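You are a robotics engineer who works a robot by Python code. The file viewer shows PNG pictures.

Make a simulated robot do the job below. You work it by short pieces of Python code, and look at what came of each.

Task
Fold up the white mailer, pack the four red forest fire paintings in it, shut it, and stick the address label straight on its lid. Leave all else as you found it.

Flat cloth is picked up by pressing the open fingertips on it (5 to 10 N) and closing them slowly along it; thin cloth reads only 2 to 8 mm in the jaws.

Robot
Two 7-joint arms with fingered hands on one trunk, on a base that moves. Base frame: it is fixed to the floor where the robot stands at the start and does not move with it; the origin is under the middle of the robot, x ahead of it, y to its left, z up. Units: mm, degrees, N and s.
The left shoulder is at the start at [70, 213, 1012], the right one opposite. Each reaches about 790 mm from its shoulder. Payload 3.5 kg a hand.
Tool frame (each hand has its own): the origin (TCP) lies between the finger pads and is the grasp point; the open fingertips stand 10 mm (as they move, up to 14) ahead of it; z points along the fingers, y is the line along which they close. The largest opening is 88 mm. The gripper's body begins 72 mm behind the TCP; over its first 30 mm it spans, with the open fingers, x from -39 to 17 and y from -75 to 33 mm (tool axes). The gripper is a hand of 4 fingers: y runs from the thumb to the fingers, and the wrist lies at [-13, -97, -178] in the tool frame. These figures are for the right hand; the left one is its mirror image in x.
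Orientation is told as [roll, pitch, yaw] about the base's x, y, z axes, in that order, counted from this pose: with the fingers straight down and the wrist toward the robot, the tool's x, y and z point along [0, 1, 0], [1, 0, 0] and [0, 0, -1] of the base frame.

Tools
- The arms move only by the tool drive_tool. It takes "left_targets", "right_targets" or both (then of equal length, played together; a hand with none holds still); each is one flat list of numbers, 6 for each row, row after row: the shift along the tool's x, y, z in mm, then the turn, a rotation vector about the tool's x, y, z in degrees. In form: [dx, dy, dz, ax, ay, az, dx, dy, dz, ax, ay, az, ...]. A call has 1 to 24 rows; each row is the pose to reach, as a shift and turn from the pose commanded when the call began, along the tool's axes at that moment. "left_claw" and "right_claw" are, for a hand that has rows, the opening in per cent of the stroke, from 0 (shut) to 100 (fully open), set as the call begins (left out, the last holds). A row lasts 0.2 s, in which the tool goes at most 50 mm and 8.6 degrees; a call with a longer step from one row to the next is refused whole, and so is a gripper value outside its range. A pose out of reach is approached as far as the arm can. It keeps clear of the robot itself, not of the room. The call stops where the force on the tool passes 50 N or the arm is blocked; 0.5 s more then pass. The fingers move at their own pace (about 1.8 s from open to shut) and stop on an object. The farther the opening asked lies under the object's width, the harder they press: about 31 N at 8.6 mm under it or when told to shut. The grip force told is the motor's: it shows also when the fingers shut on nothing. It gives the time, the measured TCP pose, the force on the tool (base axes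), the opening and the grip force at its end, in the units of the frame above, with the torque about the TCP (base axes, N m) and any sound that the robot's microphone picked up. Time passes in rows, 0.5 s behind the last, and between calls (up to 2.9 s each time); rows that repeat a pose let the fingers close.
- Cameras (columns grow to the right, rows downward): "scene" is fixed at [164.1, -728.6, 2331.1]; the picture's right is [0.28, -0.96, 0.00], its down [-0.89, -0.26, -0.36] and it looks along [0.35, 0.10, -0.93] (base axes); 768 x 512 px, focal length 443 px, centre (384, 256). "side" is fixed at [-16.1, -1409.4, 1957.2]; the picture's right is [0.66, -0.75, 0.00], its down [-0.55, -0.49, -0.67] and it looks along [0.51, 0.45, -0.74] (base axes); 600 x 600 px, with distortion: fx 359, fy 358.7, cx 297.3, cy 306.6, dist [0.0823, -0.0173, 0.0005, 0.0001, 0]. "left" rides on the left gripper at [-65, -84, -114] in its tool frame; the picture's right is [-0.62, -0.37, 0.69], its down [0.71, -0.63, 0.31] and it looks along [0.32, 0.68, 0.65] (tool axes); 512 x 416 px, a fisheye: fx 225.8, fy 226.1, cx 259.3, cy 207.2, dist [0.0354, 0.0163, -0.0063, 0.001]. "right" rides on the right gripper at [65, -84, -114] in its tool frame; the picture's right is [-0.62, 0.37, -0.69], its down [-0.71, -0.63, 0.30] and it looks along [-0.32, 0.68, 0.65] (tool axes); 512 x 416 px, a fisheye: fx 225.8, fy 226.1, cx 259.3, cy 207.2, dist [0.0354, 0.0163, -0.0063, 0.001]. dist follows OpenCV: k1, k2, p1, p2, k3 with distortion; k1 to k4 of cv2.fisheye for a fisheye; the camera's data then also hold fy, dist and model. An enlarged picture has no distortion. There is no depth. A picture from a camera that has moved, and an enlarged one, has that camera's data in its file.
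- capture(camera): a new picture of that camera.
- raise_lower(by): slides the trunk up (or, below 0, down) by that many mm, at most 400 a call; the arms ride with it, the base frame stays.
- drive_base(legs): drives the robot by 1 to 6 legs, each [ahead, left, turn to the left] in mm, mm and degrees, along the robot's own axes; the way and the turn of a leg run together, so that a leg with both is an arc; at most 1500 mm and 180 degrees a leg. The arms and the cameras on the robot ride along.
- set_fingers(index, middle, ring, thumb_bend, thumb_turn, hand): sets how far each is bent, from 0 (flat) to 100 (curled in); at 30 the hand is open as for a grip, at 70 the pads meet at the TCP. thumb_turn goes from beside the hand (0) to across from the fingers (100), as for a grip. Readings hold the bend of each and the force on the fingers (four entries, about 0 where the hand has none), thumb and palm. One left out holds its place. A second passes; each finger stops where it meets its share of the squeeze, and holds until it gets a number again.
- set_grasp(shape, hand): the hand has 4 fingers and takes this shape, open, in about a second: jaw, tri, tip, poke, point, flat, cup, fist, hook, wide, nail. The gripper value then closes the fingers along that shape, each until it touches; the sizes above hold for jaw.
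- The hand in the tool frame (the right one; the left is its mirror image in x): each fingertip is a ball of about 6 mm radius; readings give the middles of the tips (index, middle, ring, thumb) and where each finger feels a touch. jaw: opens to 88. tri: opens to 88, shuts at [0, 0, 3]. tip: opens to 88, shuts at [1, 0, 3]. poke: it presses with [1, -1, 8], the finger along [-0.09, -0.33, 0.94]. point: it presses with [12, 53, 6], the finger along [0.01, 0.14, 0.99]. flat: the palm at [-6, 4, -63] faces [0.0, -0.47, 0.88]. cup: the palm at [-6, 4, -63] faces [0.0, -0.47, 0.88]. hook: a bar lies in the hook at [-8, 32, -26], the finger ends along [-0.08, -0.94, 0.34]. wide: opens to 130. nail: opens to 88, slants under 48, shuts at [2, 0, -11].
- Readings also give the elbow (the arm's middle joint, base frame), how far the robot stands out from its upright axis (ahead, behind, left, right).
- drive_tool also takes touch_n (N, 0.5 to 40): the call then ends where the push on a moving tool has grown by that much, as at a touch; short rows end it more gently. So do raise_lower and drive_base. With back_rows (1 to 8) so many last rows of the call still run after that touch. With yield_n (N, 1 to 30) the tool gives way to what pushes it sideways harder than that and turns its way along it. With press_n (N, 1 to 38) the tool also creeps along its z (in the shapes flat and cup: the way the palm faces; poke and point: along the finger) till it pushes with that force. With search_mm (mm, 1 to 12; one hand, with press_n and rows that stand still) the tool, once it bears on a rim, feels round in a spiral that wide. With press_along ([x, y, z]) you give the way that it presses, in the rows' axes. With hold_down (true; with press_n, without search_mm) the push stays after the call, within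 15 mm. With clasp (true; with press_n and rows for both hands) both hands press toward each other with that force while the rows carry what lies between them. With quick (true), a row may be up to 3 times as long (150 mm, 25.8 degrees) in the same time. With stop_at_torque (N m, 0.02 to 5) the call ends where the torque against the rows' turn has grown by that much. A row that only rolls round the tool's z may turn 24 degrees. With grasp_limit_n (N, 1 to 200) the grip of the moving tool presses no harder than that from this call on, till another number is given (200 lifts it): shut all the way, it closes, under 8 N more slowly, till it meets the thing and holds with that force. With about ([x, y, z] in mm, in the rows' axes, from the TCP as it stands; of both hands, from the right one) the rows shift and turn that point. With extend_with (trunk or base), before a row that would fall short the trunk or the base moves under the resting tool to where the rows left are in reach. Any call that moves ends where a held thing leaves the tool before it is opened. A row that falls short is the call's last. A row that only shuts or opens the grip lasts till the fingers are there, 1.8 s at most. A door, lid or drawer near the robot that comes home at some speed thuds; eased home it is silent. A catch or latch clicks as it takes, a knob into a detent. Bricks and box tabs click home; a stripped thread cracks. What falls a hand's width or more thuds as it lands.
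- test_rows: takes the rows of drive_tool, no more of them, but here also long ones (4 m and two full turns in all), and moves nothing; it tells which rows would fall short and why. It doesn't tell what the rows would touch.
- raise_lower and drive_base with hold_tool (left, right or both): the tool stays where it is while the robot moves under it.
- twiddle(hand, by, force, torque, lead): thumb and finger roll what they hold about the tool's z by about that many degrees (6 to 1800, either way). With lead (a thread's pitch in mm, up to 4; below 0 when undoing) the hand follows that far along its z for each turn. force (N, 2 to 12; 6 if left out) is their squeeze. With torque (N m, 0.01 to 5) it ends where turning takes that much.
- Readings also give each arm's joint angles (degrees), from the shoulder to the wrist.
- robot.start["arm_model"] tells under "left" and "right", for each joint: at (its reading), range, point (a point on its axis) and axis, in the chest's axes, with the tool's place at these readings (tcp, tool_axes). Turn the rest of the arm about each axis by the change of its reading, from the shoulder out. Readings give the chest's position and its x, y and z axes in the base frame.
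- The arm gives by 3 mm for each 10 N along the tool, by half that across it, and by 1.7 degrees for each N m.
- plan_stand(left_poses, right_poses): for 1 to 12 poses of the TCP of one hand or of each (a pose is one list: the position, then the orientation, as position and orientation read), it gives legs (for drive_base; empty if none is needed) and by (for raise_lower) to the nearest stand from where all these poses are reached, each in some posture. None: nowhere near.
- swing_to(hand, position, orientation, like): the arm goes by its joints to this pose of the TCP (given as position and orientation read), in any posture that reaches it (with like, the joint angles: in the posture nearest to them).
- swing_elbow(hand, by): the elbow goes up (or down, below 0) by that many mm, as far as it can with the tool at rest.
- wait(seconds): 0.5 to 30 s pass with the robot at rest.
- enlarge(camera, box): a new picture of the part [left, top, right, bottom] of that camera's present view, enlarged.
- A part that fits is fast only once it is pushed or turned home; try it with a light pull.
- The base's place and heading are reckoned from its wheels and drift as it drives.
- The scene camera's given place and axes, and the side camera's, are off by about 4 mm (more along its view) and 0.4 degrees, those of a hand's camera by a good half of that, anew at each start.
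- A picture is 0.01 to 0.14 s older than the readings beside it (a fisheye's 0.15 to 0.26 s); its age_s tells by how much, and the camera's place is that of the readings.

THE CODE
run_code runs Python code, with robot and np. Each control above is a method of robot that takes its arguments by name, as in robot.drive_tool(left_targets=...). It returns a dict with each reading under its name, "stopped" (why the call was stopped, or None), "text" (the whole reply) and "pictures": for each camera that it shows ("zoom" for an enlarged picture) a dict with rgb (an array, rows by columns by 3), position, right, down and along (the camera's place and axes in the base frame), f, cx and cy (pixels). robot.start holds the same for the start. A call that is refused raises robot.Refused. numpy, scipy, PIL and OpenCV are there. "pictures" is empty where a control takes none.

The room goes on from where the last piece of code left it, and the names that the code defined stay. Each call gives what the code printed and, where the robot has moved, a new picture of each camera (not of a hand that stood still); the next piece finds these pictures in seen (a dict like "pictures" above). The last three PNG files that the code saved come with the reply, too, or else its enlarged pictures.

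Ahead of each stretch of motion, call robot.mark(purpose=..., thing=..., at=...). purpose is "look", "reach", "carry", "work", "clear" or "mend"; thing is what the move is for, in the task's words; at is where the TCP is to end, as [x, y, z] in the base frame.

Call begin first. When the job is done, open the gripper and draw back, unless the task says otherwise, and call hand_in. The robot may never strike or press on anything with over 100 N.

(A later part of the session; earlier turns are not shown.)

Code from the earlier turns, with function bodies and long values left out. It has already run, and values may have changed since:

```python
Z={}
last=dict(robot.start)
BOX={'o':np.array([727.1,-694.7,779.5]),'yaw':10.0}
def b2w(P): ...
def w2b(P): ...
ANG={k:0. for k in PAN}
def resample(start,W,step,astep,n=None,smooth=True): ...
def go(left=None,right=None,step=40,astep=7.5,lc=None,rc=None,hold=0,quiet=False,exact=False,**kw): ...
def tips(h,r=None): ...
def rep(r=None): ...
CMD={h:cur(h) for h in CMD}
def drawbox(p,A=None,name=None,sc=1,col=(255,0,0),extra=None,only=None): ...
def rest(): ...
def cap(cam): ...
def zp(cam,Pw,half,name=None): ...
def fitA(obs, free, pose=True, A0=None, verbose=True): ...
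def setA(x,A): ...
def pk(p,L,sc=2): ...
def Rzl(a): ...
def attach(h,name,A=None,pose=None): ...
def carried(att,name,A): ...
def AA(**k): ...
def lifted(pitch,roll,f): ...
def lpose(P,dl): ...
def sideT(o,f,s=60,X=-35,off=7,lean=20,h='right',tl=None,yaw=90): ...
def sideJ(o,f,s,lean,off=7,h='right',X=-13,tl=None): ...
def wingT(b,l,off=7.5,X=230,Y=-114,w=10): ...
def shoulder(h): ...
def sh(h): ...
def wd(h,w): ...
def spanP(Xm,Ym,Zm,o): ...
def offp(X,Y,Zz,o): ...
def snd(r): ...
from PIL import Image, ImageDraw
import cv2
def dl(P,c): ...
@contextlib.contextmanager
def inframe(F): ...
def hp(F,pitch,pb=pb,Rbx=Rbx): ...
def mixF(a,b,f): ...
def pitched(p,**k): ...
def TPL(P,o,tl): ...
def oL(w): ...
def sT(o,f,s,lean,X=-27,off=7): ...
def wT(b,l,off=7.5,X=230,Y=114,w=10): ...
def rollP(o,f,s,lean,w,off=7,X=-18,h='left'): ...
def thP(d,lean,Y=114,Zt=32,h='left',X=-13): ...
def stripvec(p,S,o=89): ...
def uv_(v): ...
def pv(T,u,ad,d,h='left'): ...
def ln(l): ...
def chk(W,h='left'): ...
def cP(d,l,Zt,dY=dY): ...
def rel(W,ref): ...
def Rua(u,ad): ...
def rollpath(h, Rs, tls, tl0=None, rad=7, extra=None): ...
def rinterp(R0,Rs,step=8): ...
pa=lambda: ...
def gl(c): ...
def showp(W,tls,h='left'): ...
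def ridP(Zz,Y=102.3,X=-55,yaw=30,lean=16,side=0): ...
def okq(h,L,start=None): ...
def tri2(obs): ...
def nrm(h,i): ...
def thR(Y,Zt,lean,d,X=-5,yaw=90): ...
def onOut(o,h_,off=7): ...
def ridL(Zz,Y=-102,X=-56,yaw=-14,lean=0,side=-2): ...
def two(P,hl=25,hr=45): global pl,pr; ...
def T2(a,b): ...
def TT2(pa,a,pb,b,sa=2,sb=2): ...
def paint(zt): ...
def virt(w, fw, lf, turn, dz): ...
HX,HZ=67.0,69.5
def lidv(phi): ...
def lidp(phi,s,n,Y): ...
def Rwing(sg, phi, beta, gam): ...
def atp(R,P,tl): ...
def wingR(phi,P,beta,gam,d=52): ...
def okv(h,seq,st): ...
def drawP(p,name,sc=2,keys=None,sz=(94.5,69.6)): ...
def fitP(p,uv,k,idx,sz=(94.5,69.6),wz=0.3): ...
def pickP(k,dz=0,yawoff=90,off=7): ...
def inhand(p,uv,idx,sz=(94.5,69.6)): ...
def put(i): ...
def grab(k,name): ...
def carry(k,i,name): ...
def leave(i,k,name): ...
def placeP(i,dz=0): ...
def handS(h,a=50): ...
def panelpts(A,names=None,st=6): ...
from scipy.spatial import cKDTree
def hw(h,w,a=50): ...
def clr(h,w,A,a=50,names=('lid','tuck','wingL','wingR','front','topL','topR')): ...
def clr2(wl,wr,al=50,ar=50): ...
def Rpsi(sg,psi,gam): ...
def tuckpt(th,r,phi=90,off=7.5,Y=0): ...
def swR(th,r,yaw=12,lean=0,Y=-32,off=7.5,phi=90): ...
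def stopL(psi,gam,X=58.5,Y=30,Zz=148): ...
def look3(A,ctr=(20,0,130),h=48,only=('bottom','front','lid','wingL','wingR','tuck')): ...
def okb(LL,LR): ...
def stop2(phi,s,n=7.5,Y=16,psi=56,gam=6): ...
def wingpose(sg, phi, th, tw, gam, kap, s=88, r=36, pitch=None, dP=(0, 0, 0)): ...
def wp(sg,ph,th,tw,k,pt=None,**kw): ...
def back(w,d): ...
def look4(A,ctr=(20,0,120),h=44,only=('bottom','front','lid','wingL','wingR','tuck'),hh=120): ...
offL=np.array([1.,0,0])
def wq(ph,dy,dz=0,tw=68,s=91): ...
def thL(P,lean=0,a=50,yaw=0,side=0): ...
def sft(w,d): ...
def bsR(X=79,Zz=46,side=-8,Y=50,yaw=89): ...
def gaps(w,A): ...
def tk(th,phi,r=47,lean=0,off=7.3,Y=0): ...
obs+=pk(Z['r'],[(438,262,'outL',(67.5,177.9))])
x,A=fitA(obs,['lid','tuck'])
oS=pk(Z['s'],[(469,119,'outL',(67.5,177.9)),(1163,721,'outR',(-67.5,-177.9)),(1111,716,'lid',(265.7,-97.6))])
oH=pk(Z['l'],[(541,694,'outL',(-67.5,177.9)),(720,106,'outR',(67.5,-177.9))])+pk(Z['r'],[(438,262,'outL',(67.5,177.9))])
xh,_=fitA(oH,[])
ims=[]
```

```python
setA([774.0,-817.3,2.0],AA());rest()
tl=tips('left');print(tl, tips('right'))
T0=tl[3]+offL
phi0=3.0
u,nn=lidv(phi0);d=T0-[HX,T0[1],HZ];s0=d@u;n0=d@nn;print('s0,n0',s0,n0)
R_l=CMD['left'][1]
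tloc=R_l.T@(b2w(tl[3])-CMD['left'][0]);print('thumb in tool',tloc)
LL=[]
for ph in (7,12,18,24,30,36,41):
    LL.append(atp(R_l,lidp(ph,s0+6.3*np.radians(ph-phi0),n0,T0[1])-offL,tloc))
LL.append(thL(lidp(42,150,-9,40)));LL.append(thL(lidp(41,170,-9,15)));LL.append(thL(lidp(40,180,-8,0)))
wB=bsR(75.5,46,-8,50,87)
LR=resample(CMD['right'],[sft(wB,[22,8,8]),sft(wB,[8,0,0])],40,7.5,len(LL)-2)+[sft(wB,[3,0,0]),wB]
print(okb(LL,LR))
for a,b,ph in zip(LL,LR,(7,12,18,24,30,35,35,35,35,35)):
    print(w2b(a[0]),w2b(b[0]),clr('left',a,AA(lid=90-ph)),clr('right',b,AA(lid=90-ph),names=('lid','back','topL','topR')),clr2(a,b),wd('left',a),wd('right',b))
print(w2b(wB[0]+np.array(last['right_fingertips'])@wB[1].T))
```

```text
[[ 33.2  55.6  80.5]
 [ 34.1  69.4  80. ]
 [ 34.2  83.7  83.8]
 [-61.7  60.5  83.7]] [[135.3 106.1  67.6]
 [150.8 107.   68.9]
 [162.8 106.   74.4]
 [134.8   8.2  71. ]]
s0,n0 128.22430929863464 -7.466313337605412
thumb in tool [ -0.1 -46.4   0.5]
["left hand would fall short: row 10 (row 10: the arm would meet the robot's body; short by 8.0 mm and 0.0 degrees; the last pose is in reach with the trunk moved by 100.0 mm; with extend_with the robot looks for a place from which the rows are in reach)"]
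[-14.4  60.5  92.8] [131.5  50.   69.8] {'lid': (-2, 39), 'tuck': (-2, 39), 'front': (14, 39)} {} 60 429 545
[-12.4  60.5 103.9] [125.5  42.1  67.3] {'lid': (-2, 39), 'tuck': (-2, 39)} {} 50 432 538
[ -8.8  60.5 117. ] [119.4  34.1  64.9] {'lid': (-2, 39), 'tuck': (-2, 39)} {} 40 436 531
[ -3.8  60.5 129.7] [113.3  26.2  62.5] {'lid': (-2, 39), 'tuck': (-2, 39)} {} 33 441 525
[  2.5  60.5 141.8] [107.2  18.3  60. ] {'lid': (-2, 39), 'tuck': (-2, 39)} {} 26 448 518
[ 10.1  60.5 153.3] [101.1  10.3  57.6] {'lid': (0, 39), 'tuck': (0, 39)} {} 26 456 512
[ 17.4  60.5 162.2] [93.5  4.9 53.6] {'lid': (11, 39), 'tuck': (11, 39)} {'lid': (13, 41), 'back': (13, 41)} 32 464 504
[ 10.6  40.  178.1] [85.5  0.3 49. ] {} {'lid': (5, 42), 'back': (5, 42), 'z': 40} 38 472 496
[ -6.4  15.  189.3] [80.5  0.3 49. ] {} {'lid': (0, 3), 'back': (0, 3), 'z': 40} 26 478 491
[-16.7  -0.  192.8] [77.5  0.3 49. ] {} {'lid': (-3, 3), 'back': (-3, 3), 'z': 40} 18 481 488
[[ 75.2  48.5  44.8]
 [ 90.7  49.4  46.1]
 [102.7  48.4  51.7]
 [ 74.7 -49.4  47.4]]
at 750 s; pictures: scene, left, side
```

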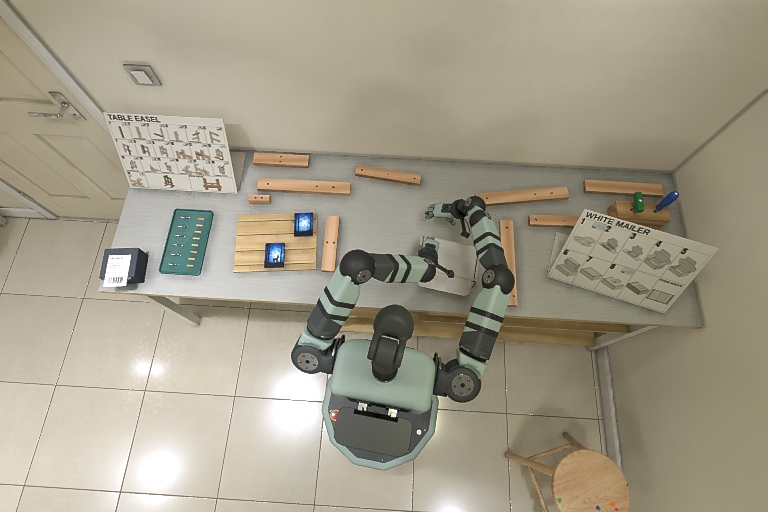

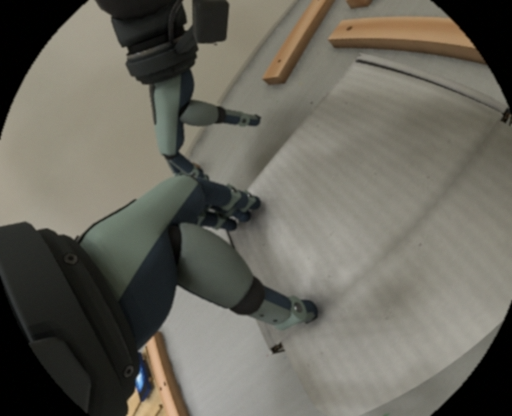

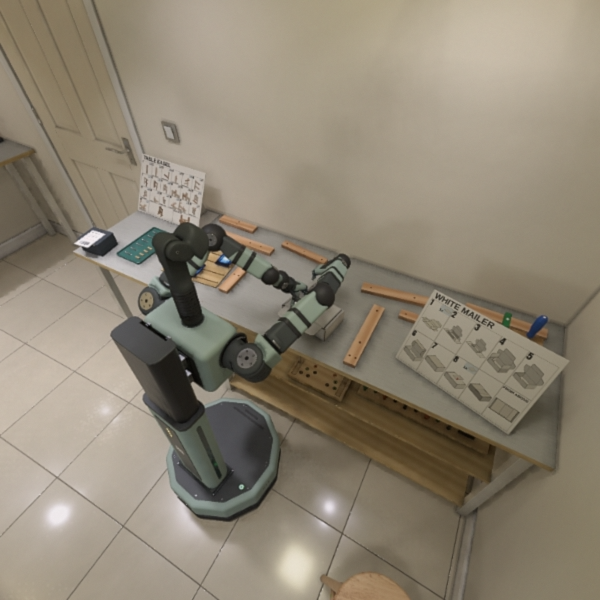

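```python
def leanfor(P,phi,yaw=0,gap=0.3,a=50,side=0):
    # lean at which the lowest fingertip rests on the lid
    def f(l):
        w=thL(P,l,a,yaw,side);F=w2b(w[0]+np.array([[-5,a-0.5,2.3],[9,a,3],[23,a,0]])@w[1].T)+offL
        u,nn=lidv(phi);return (-((F-[HX,0,HZ])@nn)).min()-7.3-gap
    from scipy.optimize import brentq
    return brentq(f,-40,60)
SEQ=[(6,1.0),(15,1.0),(30,1.7),(47,2.8),(65,5),(79,10),(88,16),(95,22),(102,28),(107,30),(106,26),(103,22)]
def tpath(yaw=0,r0=51,lmax=24):
    W=[];I=[]
    for th,ph in SEQ:
        l=0
        for it in range(3):
            r=r0-6.3*np.radians(max(0,(th-ph)-l));P=tuckpt(th,r,ph,7.3,0);l=leanfor(P,ph,yaw)
            l=lmax if th>65 else min(l,lmax)
        W.append(thL(P,l,50,yaw));I.append((th,ph,round(r,1),round(l,1)))
    return W,I
for yaw in (0,-12,-25):
    W,I=tpath(yaw)
    top=[thL(lidp(42,150,-9,40),0,50,yaw/2),thL(lidp(40,181,-8,0),0,50,yaw),thL(lidp(20,181,-7.3,0),0,50,yaw)]
    for dz in (0,50,100):
        for lf in (0,-60):
            v=lambda w:virt(w,0,lf,0,dz)
            print(yaw,dz,lf,'L',okq('left',[v(w) for w in top+W])[:150],'| R',okq('right',[v(sft(wB,[20,0,8])),v(wB)])[:120])
print(I)
```

```text
0 0 0 L left hand would fall short: row 2, 6, 7, 8, 9, 10, 11, 12, 13, 14, 15 (row 2: the arm would meet the robot's body; short by 8.0 mm and 0.0 degrees; th | R every row is in reach
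0 0 -60 L left hand would fall short: row 8 (row 8: the arm would meet the robot's body; short by 9.0 mm and 4.0 degrees; another posture of the arm reaches the | R every row is in reach
0 50 0 L left hand would fall short: row 6, 7, 8, 9, 10, 11, 12, 13, 14, 15 (row 6: the arm would meet the robot's body; short by 5.0 mm and 7.0 degrees; anoth | R every row is in reach
0 50 -60 L left hand would fall short: row 7, 8, 9, 10 (row 7: the arm would meet the robot's body; short by 3.0 mm and 3.0 degrees; another posture of the arm r | R every row is in reach
0 100 0 L left hand would fall short: row 6, 7, 8, 9, 10, 11, 12, 13, 14, 15 (row 6: joint 2, 5 at its end (1 is at the shoulder); short by 2.0 mm and 3.0 degre | R every row is in reach
0 100 -60 L left hand would fall short: row 7, 8, 9, 10 (row 7: the arm would meet the robot's body; short by 3.0 mm and 3.0 degrees; another posture of the arm r | R every row is in reach
-12 0 0 L every row is in reach | R every row is in reach
-12 0 -60 L every row is in reach | R every row is in reach
-12 50 0 L every row is in reach | R every row is in reach
-12 50 -60 L every row is in reach | R every row is in reach
-12 100 0 L every row is in reach | R every row is in reach
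-12 100 -60 L every row is in reach | R every row is in reach
-25 0 0 L every row is in reach | R every row is in reach
-25 0 -60 L every row is in reach | R every row is in reach
-25 50 0 L every row is in reach | R every row is in reach
-25 50 -60 L every row is in reach | R every row is in reach
-25 100 0 L every row is in reach | R every row is in reach
-25 100 -60 L every row is in reach | R every row is in reach
[(6, 1.0, np.float64(50.8), 3.2), (15, 1.0, np.float64(50.3), 7.7), (30, 1.7, np.float64(49.5), 14.3), (47, 2.8, np.float64(48.4), 20.6), (65, 5, np.float64(47.0), 24), (79, 10, np.float64(46.1), 24), (88, 16, np.float64(45.7), 24), (95, 22, np.float64(45.6), 24), (102, 28, np.float64(45.5), 24), (107, 30, np.float64(45.2), 24), (106, 26, np.float64(44.8), 24), (103, 22, np.float64(44.7), 24)]
at 750 s; pictures: scene, side
```

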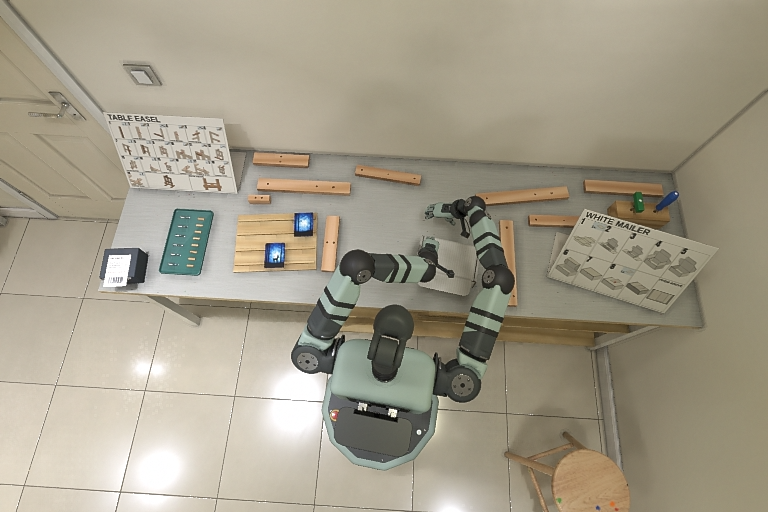

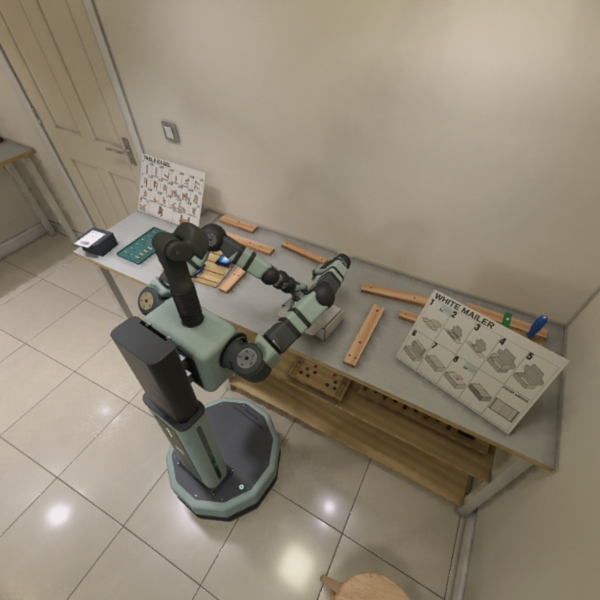

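```python
YL=-14
wB=bsR(78.3,46,-8,50,87)
P,rr=hw('right',wB);Q=panelpts(AA(lid=60),('back',))['back'];d=cKDTree(Q).query(P)[0]-rr-1
print('index',d[:9].round(1),'thumb',d[39:47].round(1))
W,I=tpath(YL)
for w,i in zip(W,I):
    A=AA(lid=90-i[1],tuck=i[0])
    tip=tuckpt(i[0],63.1,i[1],0)
    print(i,w2b(w[0]),clr('left',w,A),clr2(w,wB),'tip',tip.round(1)[[0,2]])
LL=[]
for k,ph in enumerate((7,12,18,24,30,36,41)):
    LL.append(atp(R_l,lidp(ph,s0+6.3*np.radians(ph-phi0),n0,T0[1])-offL,tloc))
LL+=[thL(lidp(42,150,-9,42),0,50,YL*.35),thL(lidp(41,170,-9,18),0,50,YL*.7),thL(lidp(40,181,-8,0),0,50,YL)]
LR=resample(CMD['right'],[sft(wB,[26,8,8]),sft(wB,[10,0,0])],40,7.5,len(LL)-2)+[sft(wB,[4,0,0]),sft(wB,[1,0,0])]
print(okb(LL,LR),[clr2(a,b) for a,b in zip(LL,LR)])
for ph in (35,30,20,10): print(ph,clr2(thL(lidp(ph,181,-7.3,0),0,50,YL),wB))
```

```text
index [ 4.7  3.   1.4  0.   0.3  0.3  8.8 19.5 30.7] thumb [ 3.7  1.9  0.4  0.1  6.4 10.6 20.6 30.9]
(6, 1.0, np.float64(50.8), 3.1) [-67.  -12.1  78.8] {'lid': (1, 9), 'tuck': (0, 39)} 45 tip [-125.9   66.3]
(15, 1.0, np.float64(50.3), 7.7) [-66.8 -11.9  74.8] {'lid': (1, 9), 'tuck': (0, 39)} 48 tip [-124.3   56.5]
(30, 1.7, np.float64(49.5), 14.2) [-64.4 -11.6  70.1] {'lid': (1, 9), 'tuck': (0, 39)} 51 tip [-118.6   43.4]
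(47, 2.8, np.float64(48.4), 20.4) [-58.8 -11.2  66.2] {'lid': (1, 9), 'tuck': (0, 39)} 52 tip [-108.2   31.9]
(65, 5, np.float64(47.0), 24) [-49.7 -10.9  65.5] {'lid': (1, 0), 'tuck': (0, 39), 'z': 37} 51 tip [-94.2  26.2]
(79, 10, np.float64(46.1), 24) [-41.7 -10.9  73.4] {'lid': (4, 0), 'tuck': (0, 39), 'front': (10, 40)} 43 tip [-83.7  33.2]
(88, 16, np.float64(45.7), 24) [-36.4 -10.9  85.8] {'lid': (10, 0), 'tuck': (0, 39), 'front': (5, 39)} 35 tip [-77.6  45.3]
(95, 22, np.float64(45.6), 24) [-31.2 -10.9  98.5] {'lid': (11, 44), 'tuck': (0, 39), 'front': (7, 39)} 27 tip [-72.1  57.9]
(102, 28, np.float64(45.5), 24) [-24.7 -10.9 110.6] {'lid': (10, 44), 'tuck': (0, 39), 'front': (14, 39)} 19 tip [-65.3  69.9]
(107, 30, np.float64(45.2), 24) [-20.2 -10.9 113.9] {'lid': (7, 44), 'tuck': (0, 39)} 15 tip [-59.9  73.1]
(106, 26, np.float64(44.8), 24) [-22.2 -10.9 105.3] {'lid': (5, 44), 'tuck': (0, 39), 'front': (10, 39)} 17 tip [-60.9  64.4]
(103, 22, np.float64(44.7), 24) [-25.1 -10.9  96.9] {'lid': (4, 44), 'tuck': (1, 39), 'front': (4, 39)} 21 tip [-63.5  55.9]
['every row is in reach'] [61, 52, 43, 37, 31, 30, 34, 36, 17, 8]
35 14
30 21
20 30
10 33
at 750 s; pictures: scene, side
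```

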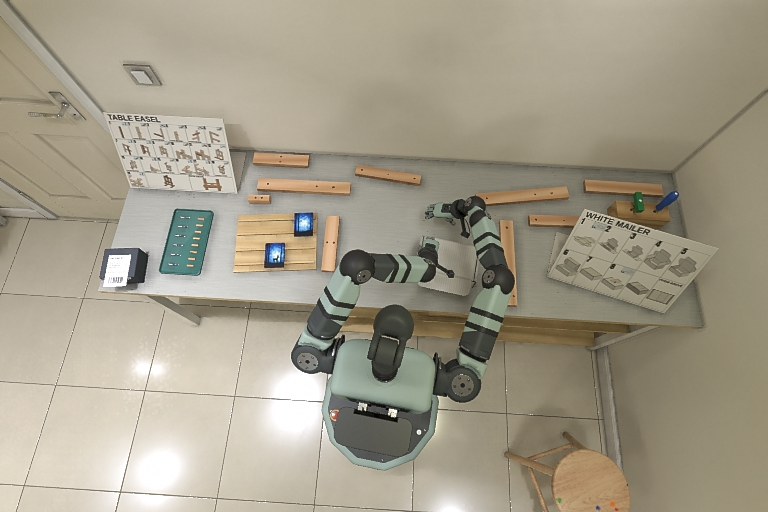

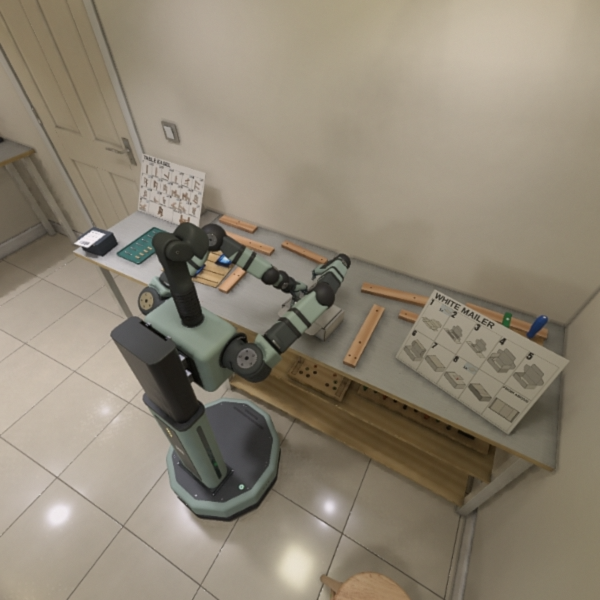

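```python
LR=resample(CMD['right'],[sft(wB,[30,8,8]),sft(wB,[15,0,2])],40,7.5,len(LL))
print(okb(LL,LR),[clr2(a,b) for a,b in zip(LL,LR)])
robot.mark(purpose='reach',thing='white mailer (tuck flap of the lid)',at=LL[-1][0].tolist())
r=go(left=LL,right=LR,exact=True,lc=100,hold=1)
rest();print(tips('left'),tips('right'))
look4(AA(lid=55),ctr=(0,0,80),h=42,only=('bottom','front','lid','tuck','topL','topR'))
```

```text
['every row is in reach'] [63, 55, 47, 41, 35, 31, 32, 34, 25, 20]
t 754.2 stopped: None ["left joints allow a turn about the tool's z of: [110.0, 0.0]", "right joints allow a turn about the tool's z of: [20.0, -40.0]"]
  left [-20.3 -12.6 194.4] [  0.   -0.2 -14.2] F [-0.6  0.2 -0.2] w 83.4 ff [0.0, 0.1, 0.0, 0.1, 0.0, 0.1] q [138 -15  71  77  60 -15  -8] dcmd [-1.3 -0.5  0.9]
  right [94.7  0.9 50.1] [-7.9 -0.4 87. ] F [ 0.9  0.1 -0.5] w 85.0 ff [0.0, 0.0, 0.1, 0.1, 0.0, 0.1] q [ 117   28   38   74   12  -43 -102] dcmd [-0.6  0.6 -0.9]
[[ 25.4 -29.2 191.5]
 [ 29.6 -16.1 191. ]
 [ 33.2  -2.2 194.8]
 [-70.   -0.2 193. ]] [[ 93.5  50.2  47.2]
 [109.   51.1  48.5]
 [121.1  50.1  54. ]
 [ 93.1 -47.7  49.5]]
at 754 s; pictures: scene, right, left, side, s.png, l.png, r.png
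```

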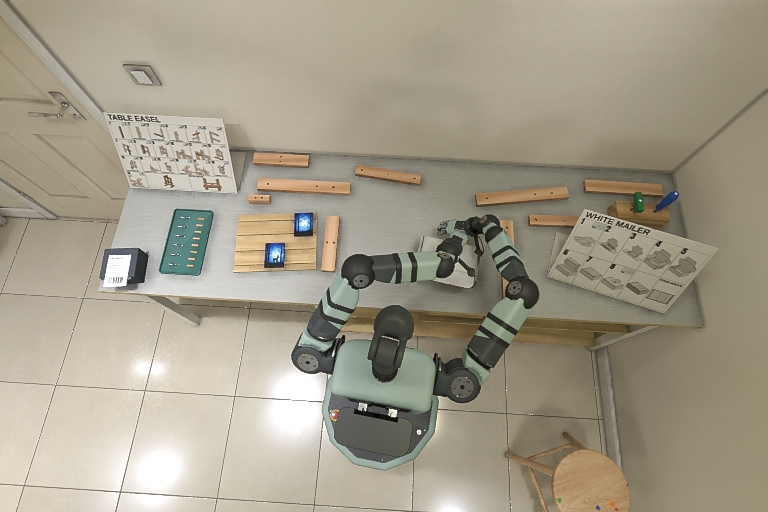

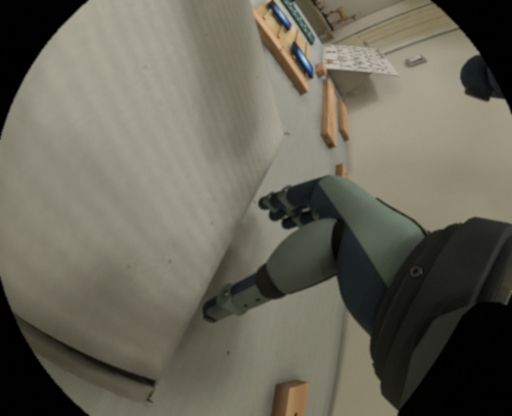

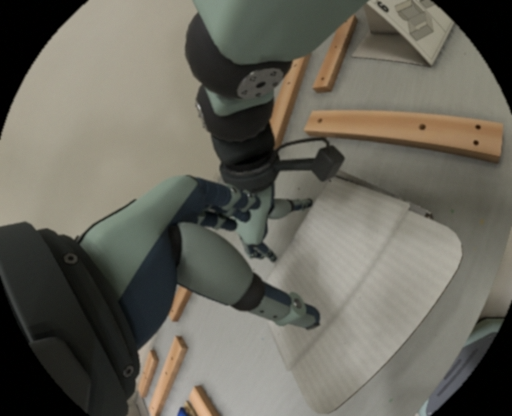

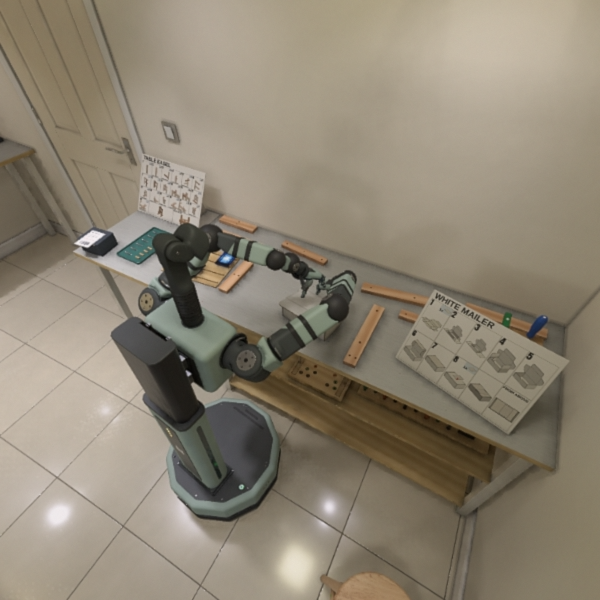

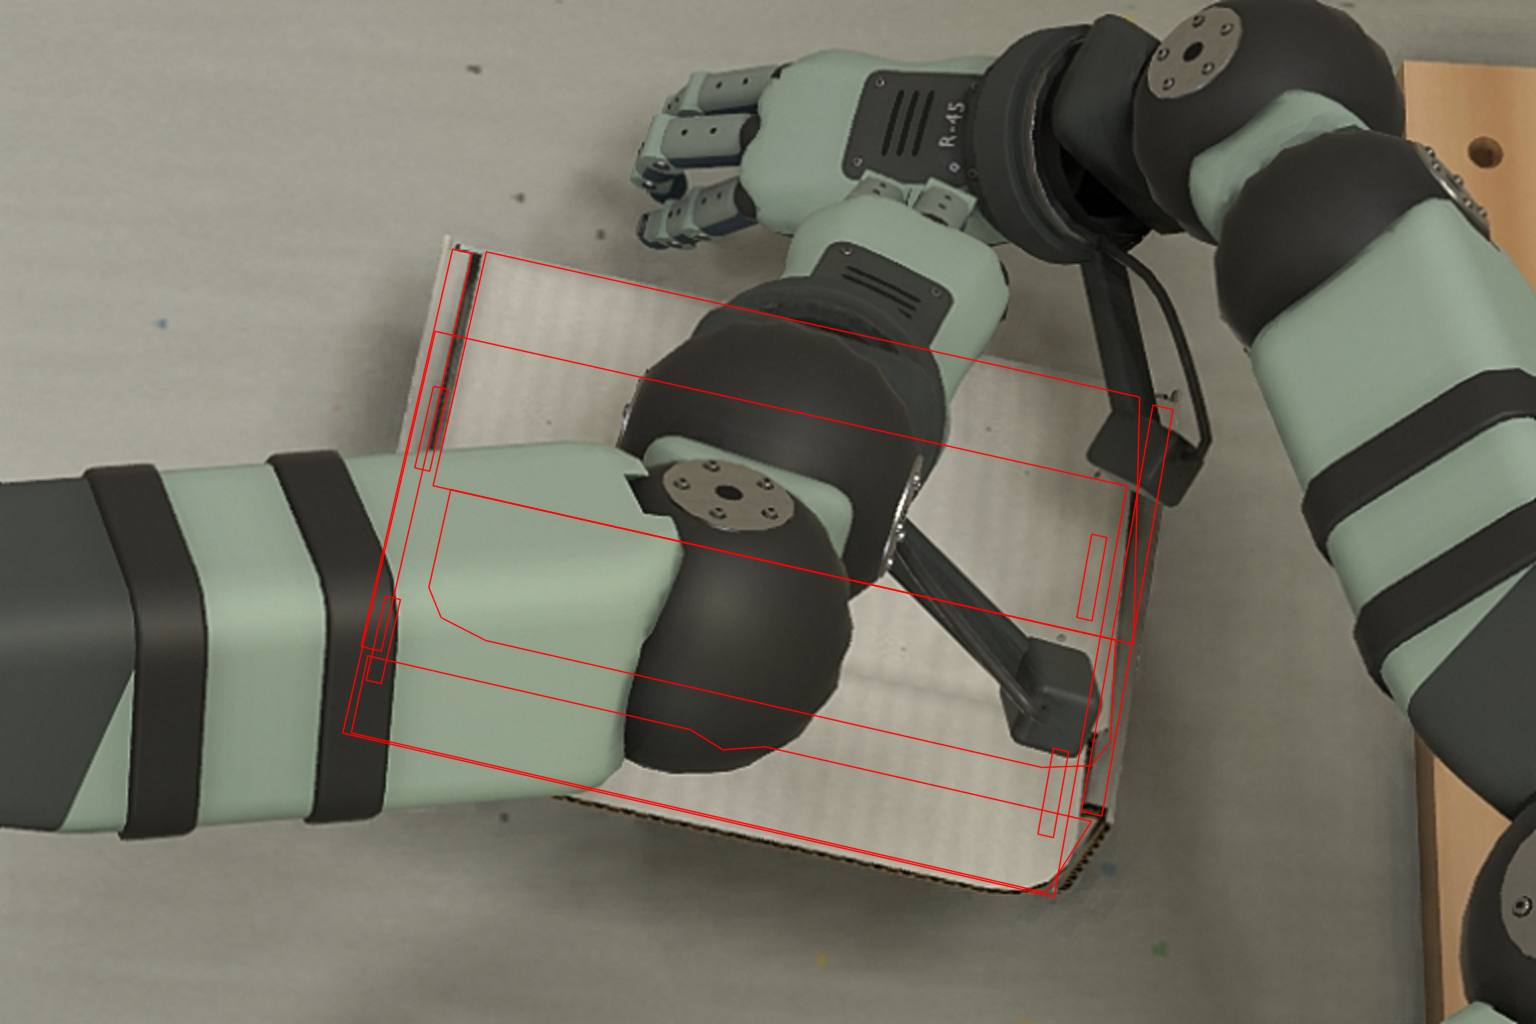

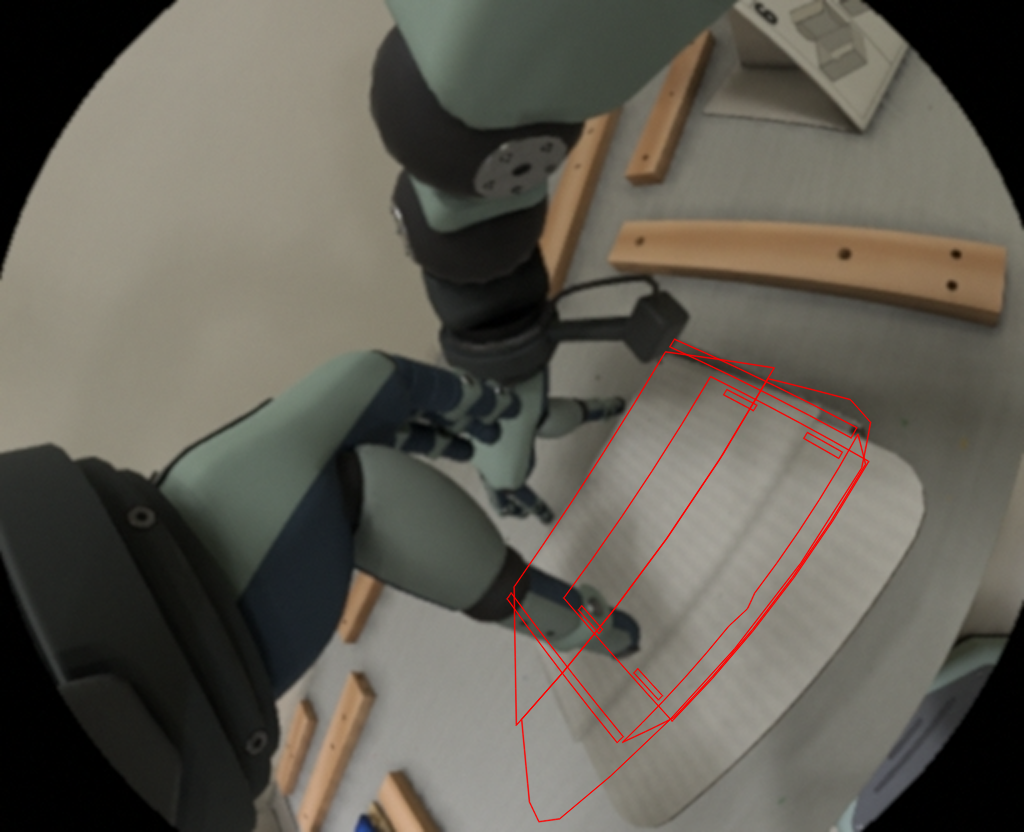

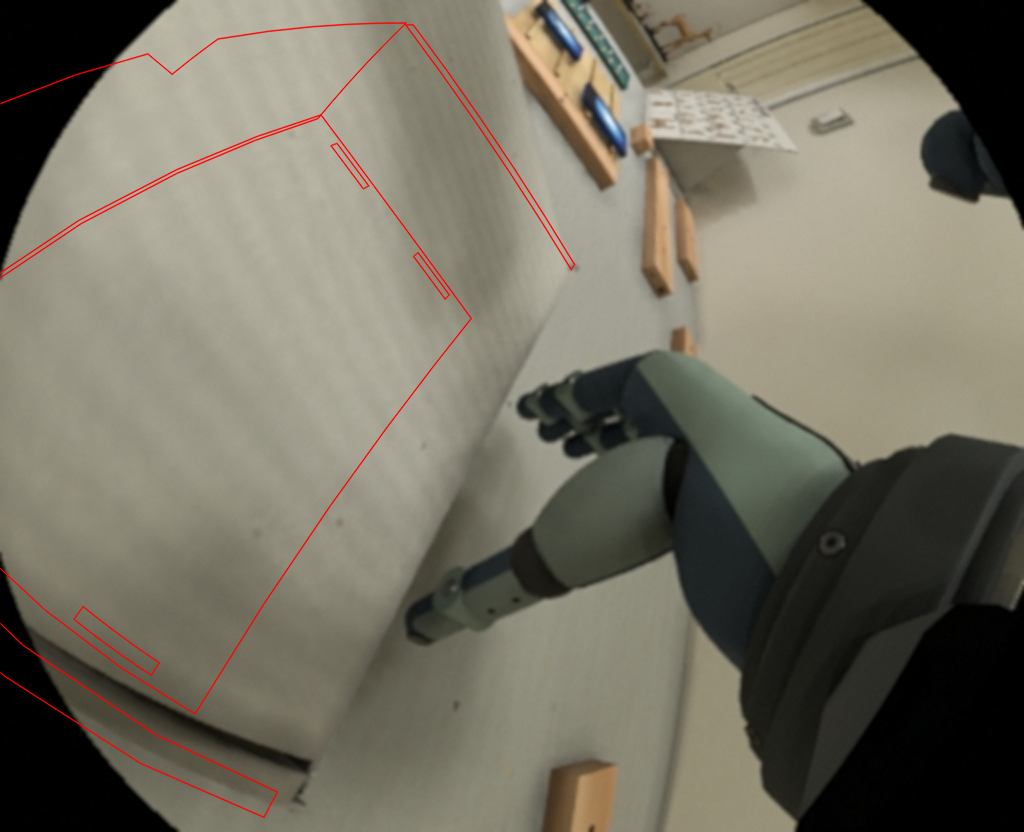

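```python
oL=pk(Z['l'],[(583,741,'lid',(265.7,97.6)),(820,409,'lid',(265.7,-97.6)),(657,826,'tuck',(328.8,74.9)),(922,517,'tuck',(328.8,-74.9)),(864,428,'outR',(-67.5,-177.9))])
oR=pk(Z['r'],[(579,268,'outL',(67.5,177.9)),(302,803,'outR',(67.5,-177.9))])
oS=pk(Z['s'],[(446,236,'outL',(67.5,177.9)),(1112,811,'outR',(-67.5,-177.9)),(1107,731,'lid',(265.7,-97.6)),(1012,891,'tuck',(328.8,-74.9))])
A0=AA(lid=72)
fitA(oL,['lid','tuck'],A0=A0);fitA(oR,[],A0=A0);fitA(oS,['lid','tuck'],A0=A0)
x,A=fitA(oL+oR,['lid','tuck'],A0=A0);setA(x,A)
drawbox(Z['l'],A,'l.png',2,only=('front','lid','tuck','topL','topR'))
drawbox(Z['r'],A,'r.png',2,only=('back','lid','tuck','topL','topR'))
```

```text
pose [ 772.3 -817.9    3. ] angles {'lid': 71.0, 'tuck': -6.1} 
res [-0.6  0.1  1.9 -0.2  0.2  0.1 -0.2 -0.3 -0.9  0.2]
pose [ 775.1 -813.5    2.6] angles {} 
res [ 1.1 -0.6 -0.1  0.4]
pose [ 776.2 -817.5    4. ] angles {'lid': 73.3, 'tuck': -3.8} 
res [ 1.3  1.5 -0.9 -1.  -0.1 -0.1 -0.1 -0. ]
pose [ 773.5 -816.7    3.3] angles {'lid': 71.5, 'tuck': -6.1} 
res [-0.7  0.   0.4  0.5  0.4 -0.5 -1.6 -0.  -2.9  0.1 -1.  -2.3 -1.7  2.4]
at 754 s; pictures: l.png, r.png
```

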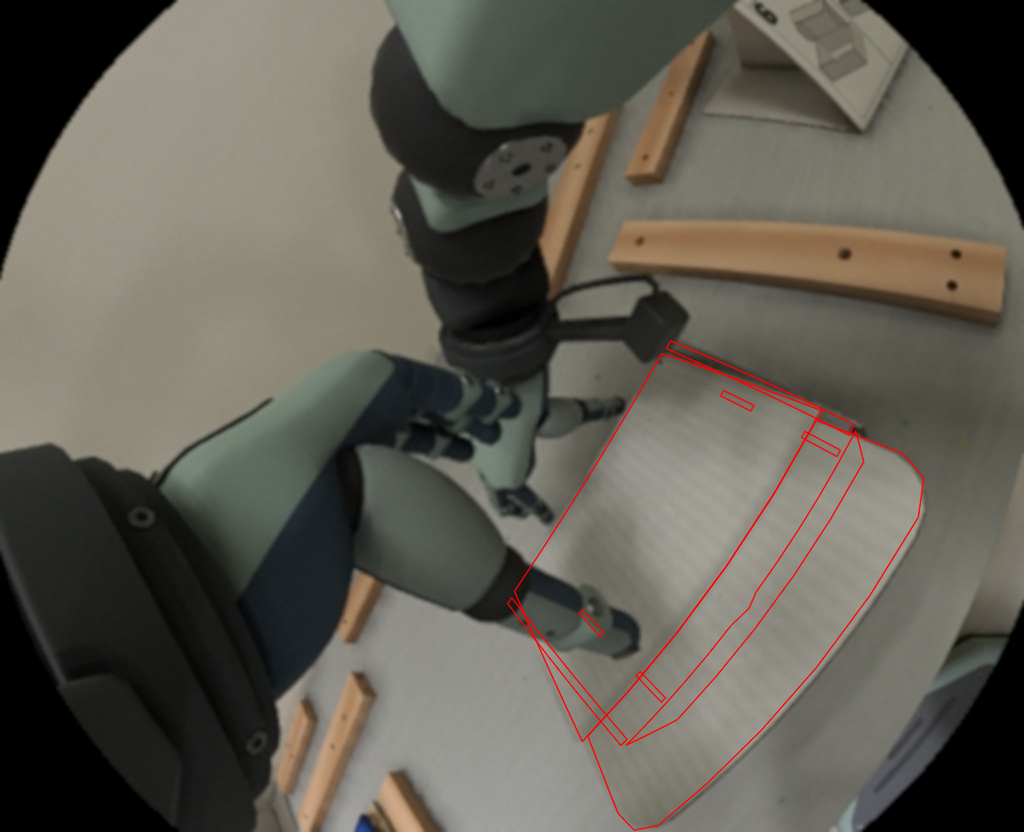

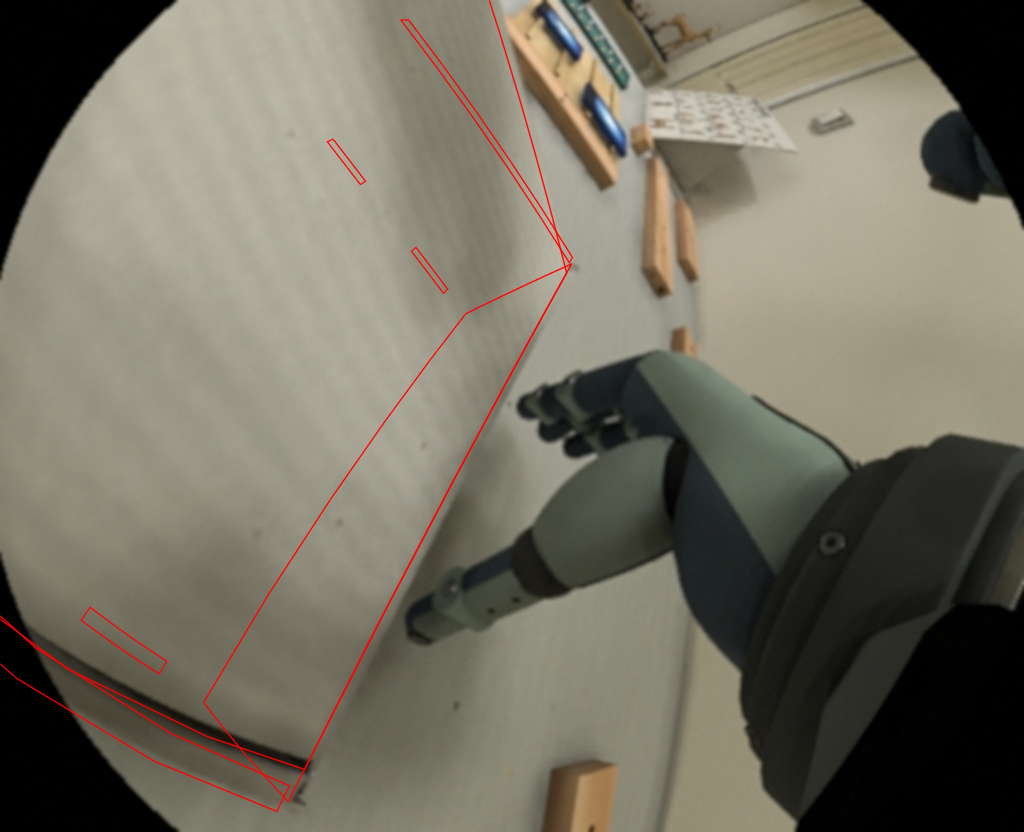

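```python
setA([773.5,-816.7,3.0],AA(lid=72,tuck=-5))
wB=bsR(78.8,46,-8,50,86.5)
W,I=tpath(YL)
def tk2(th,ph,r,l,off=7.3): return thL(tuckpt(th,r,ph,off,0),l,50,YL)
LL=[tk2(-5,32,51,0),tk2(-5,25,51,0),tk2(-5,20,51,0),tk2(-4,16,51,0),tk2(-3,12,51,0),tk2(-2,8.5,51,0),tk2(-1,5,51,0),tk2(1,2.3,51,1)]
n1=len(LL)
LL+=resample(LL[-1],W[:4],5,3)
LR=resample(CMD['right'],[sft(wB,[3,0,0]),wB],40,7.5,n1-2);LR+=[wB]*(len(LL)-len(LR))
print(len(LL),okb(LL,LR),[clr2(a,b) for a,b in zip(LL,LR)])
if okb(LL,LR)==['every row is in reach']:
    robot.mark(purpose='work',thing='white mailer (crease the tuck flap)',at=LL[-1][0].tolist())
    r=go(left=LL[:n1],right=LR[:n1],exact=True)
    if not r['stopped']:
        r=go(left=LL[n1:],exact=True,touch_n=14)
    print(tips('left'),tips('right'))
    look4(AA(lid=87.2,tuck=47),ctr=(0,0,60),h=42,only=('bottom','front','lid','tuck','topL','topR'))
```

```text
16 ['every row is in reach'] [28, 31, 29, 29, 31, 33, 37, 41, 43, 45, 47, 48, 49, 50, 51, 51]
t 756.2 stopped: None ["left joints allow a turn about the tool's z of: [140.0, 0.0]", "right joints allow a turn about the tool's z of: [70.0, -70.0]"]
  left [-68.  -11.7  86.3] [ -0.5  -0.8 -13.8] F [0.7 0.3 2.2] w 85.9 ff [0.0, 0.1, 0.1, 0.0, 1.1, 0.0] q [130 -16  70  95  59   3   8] dcmd [-1.7  0.4  0.8]
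  right [79.9 -1.7 49. ] [-8.4 -0.1 85.9] F [ 1.  -0.5  0.5] w 85.0 ff [0.0, 0.0, 0.0, 0.0, 0.5, 0.1] q [ 120   30   38   80   12  -39 -102] dcmd [-0.5 -2.   0. ]
t 758.6 stopped: None ["left joints allow a turn about the tool's z of: [140.0, 0.0]"]
  left [-62.9 -13.   69.8] [ -0.6 -20.1 -13.8] F [-1.7 -0.9  5.3] w 86.0 ff [0.0, 0.0, 0.1, 0.0, 4.6, 0.0] q [122 -20  70 104  72  32  22] dcmd [-4.1 -1.8  3.6]
  right [79.6 -1.7 49.1] [-8.5 -0.2 85.9] F [-0.9  0.   0. ] w 85.0 ff [0.0, 0.1, 0.0, 0.0, 0.2, 0.1] q [ 120   30   38   80   12  -39 -102] dcmd [-0.8 -2.   0.1]
[[ -18.7  -28.7   83.6]
 [ -14.5  -15.6   83.3]
 [ -12.2   -1.4   86.7]
 [-112.7   -1.1   53.4]] [[ 78.2  46.6  45. ]
 [ 93.8  47.2  46.5]
 [105.7  45.9  52.2]
 [ 75.9 -51.3  47.4]]
at 759 s; pictures: scene, right, left, side, s.png, l.png, r.png
```

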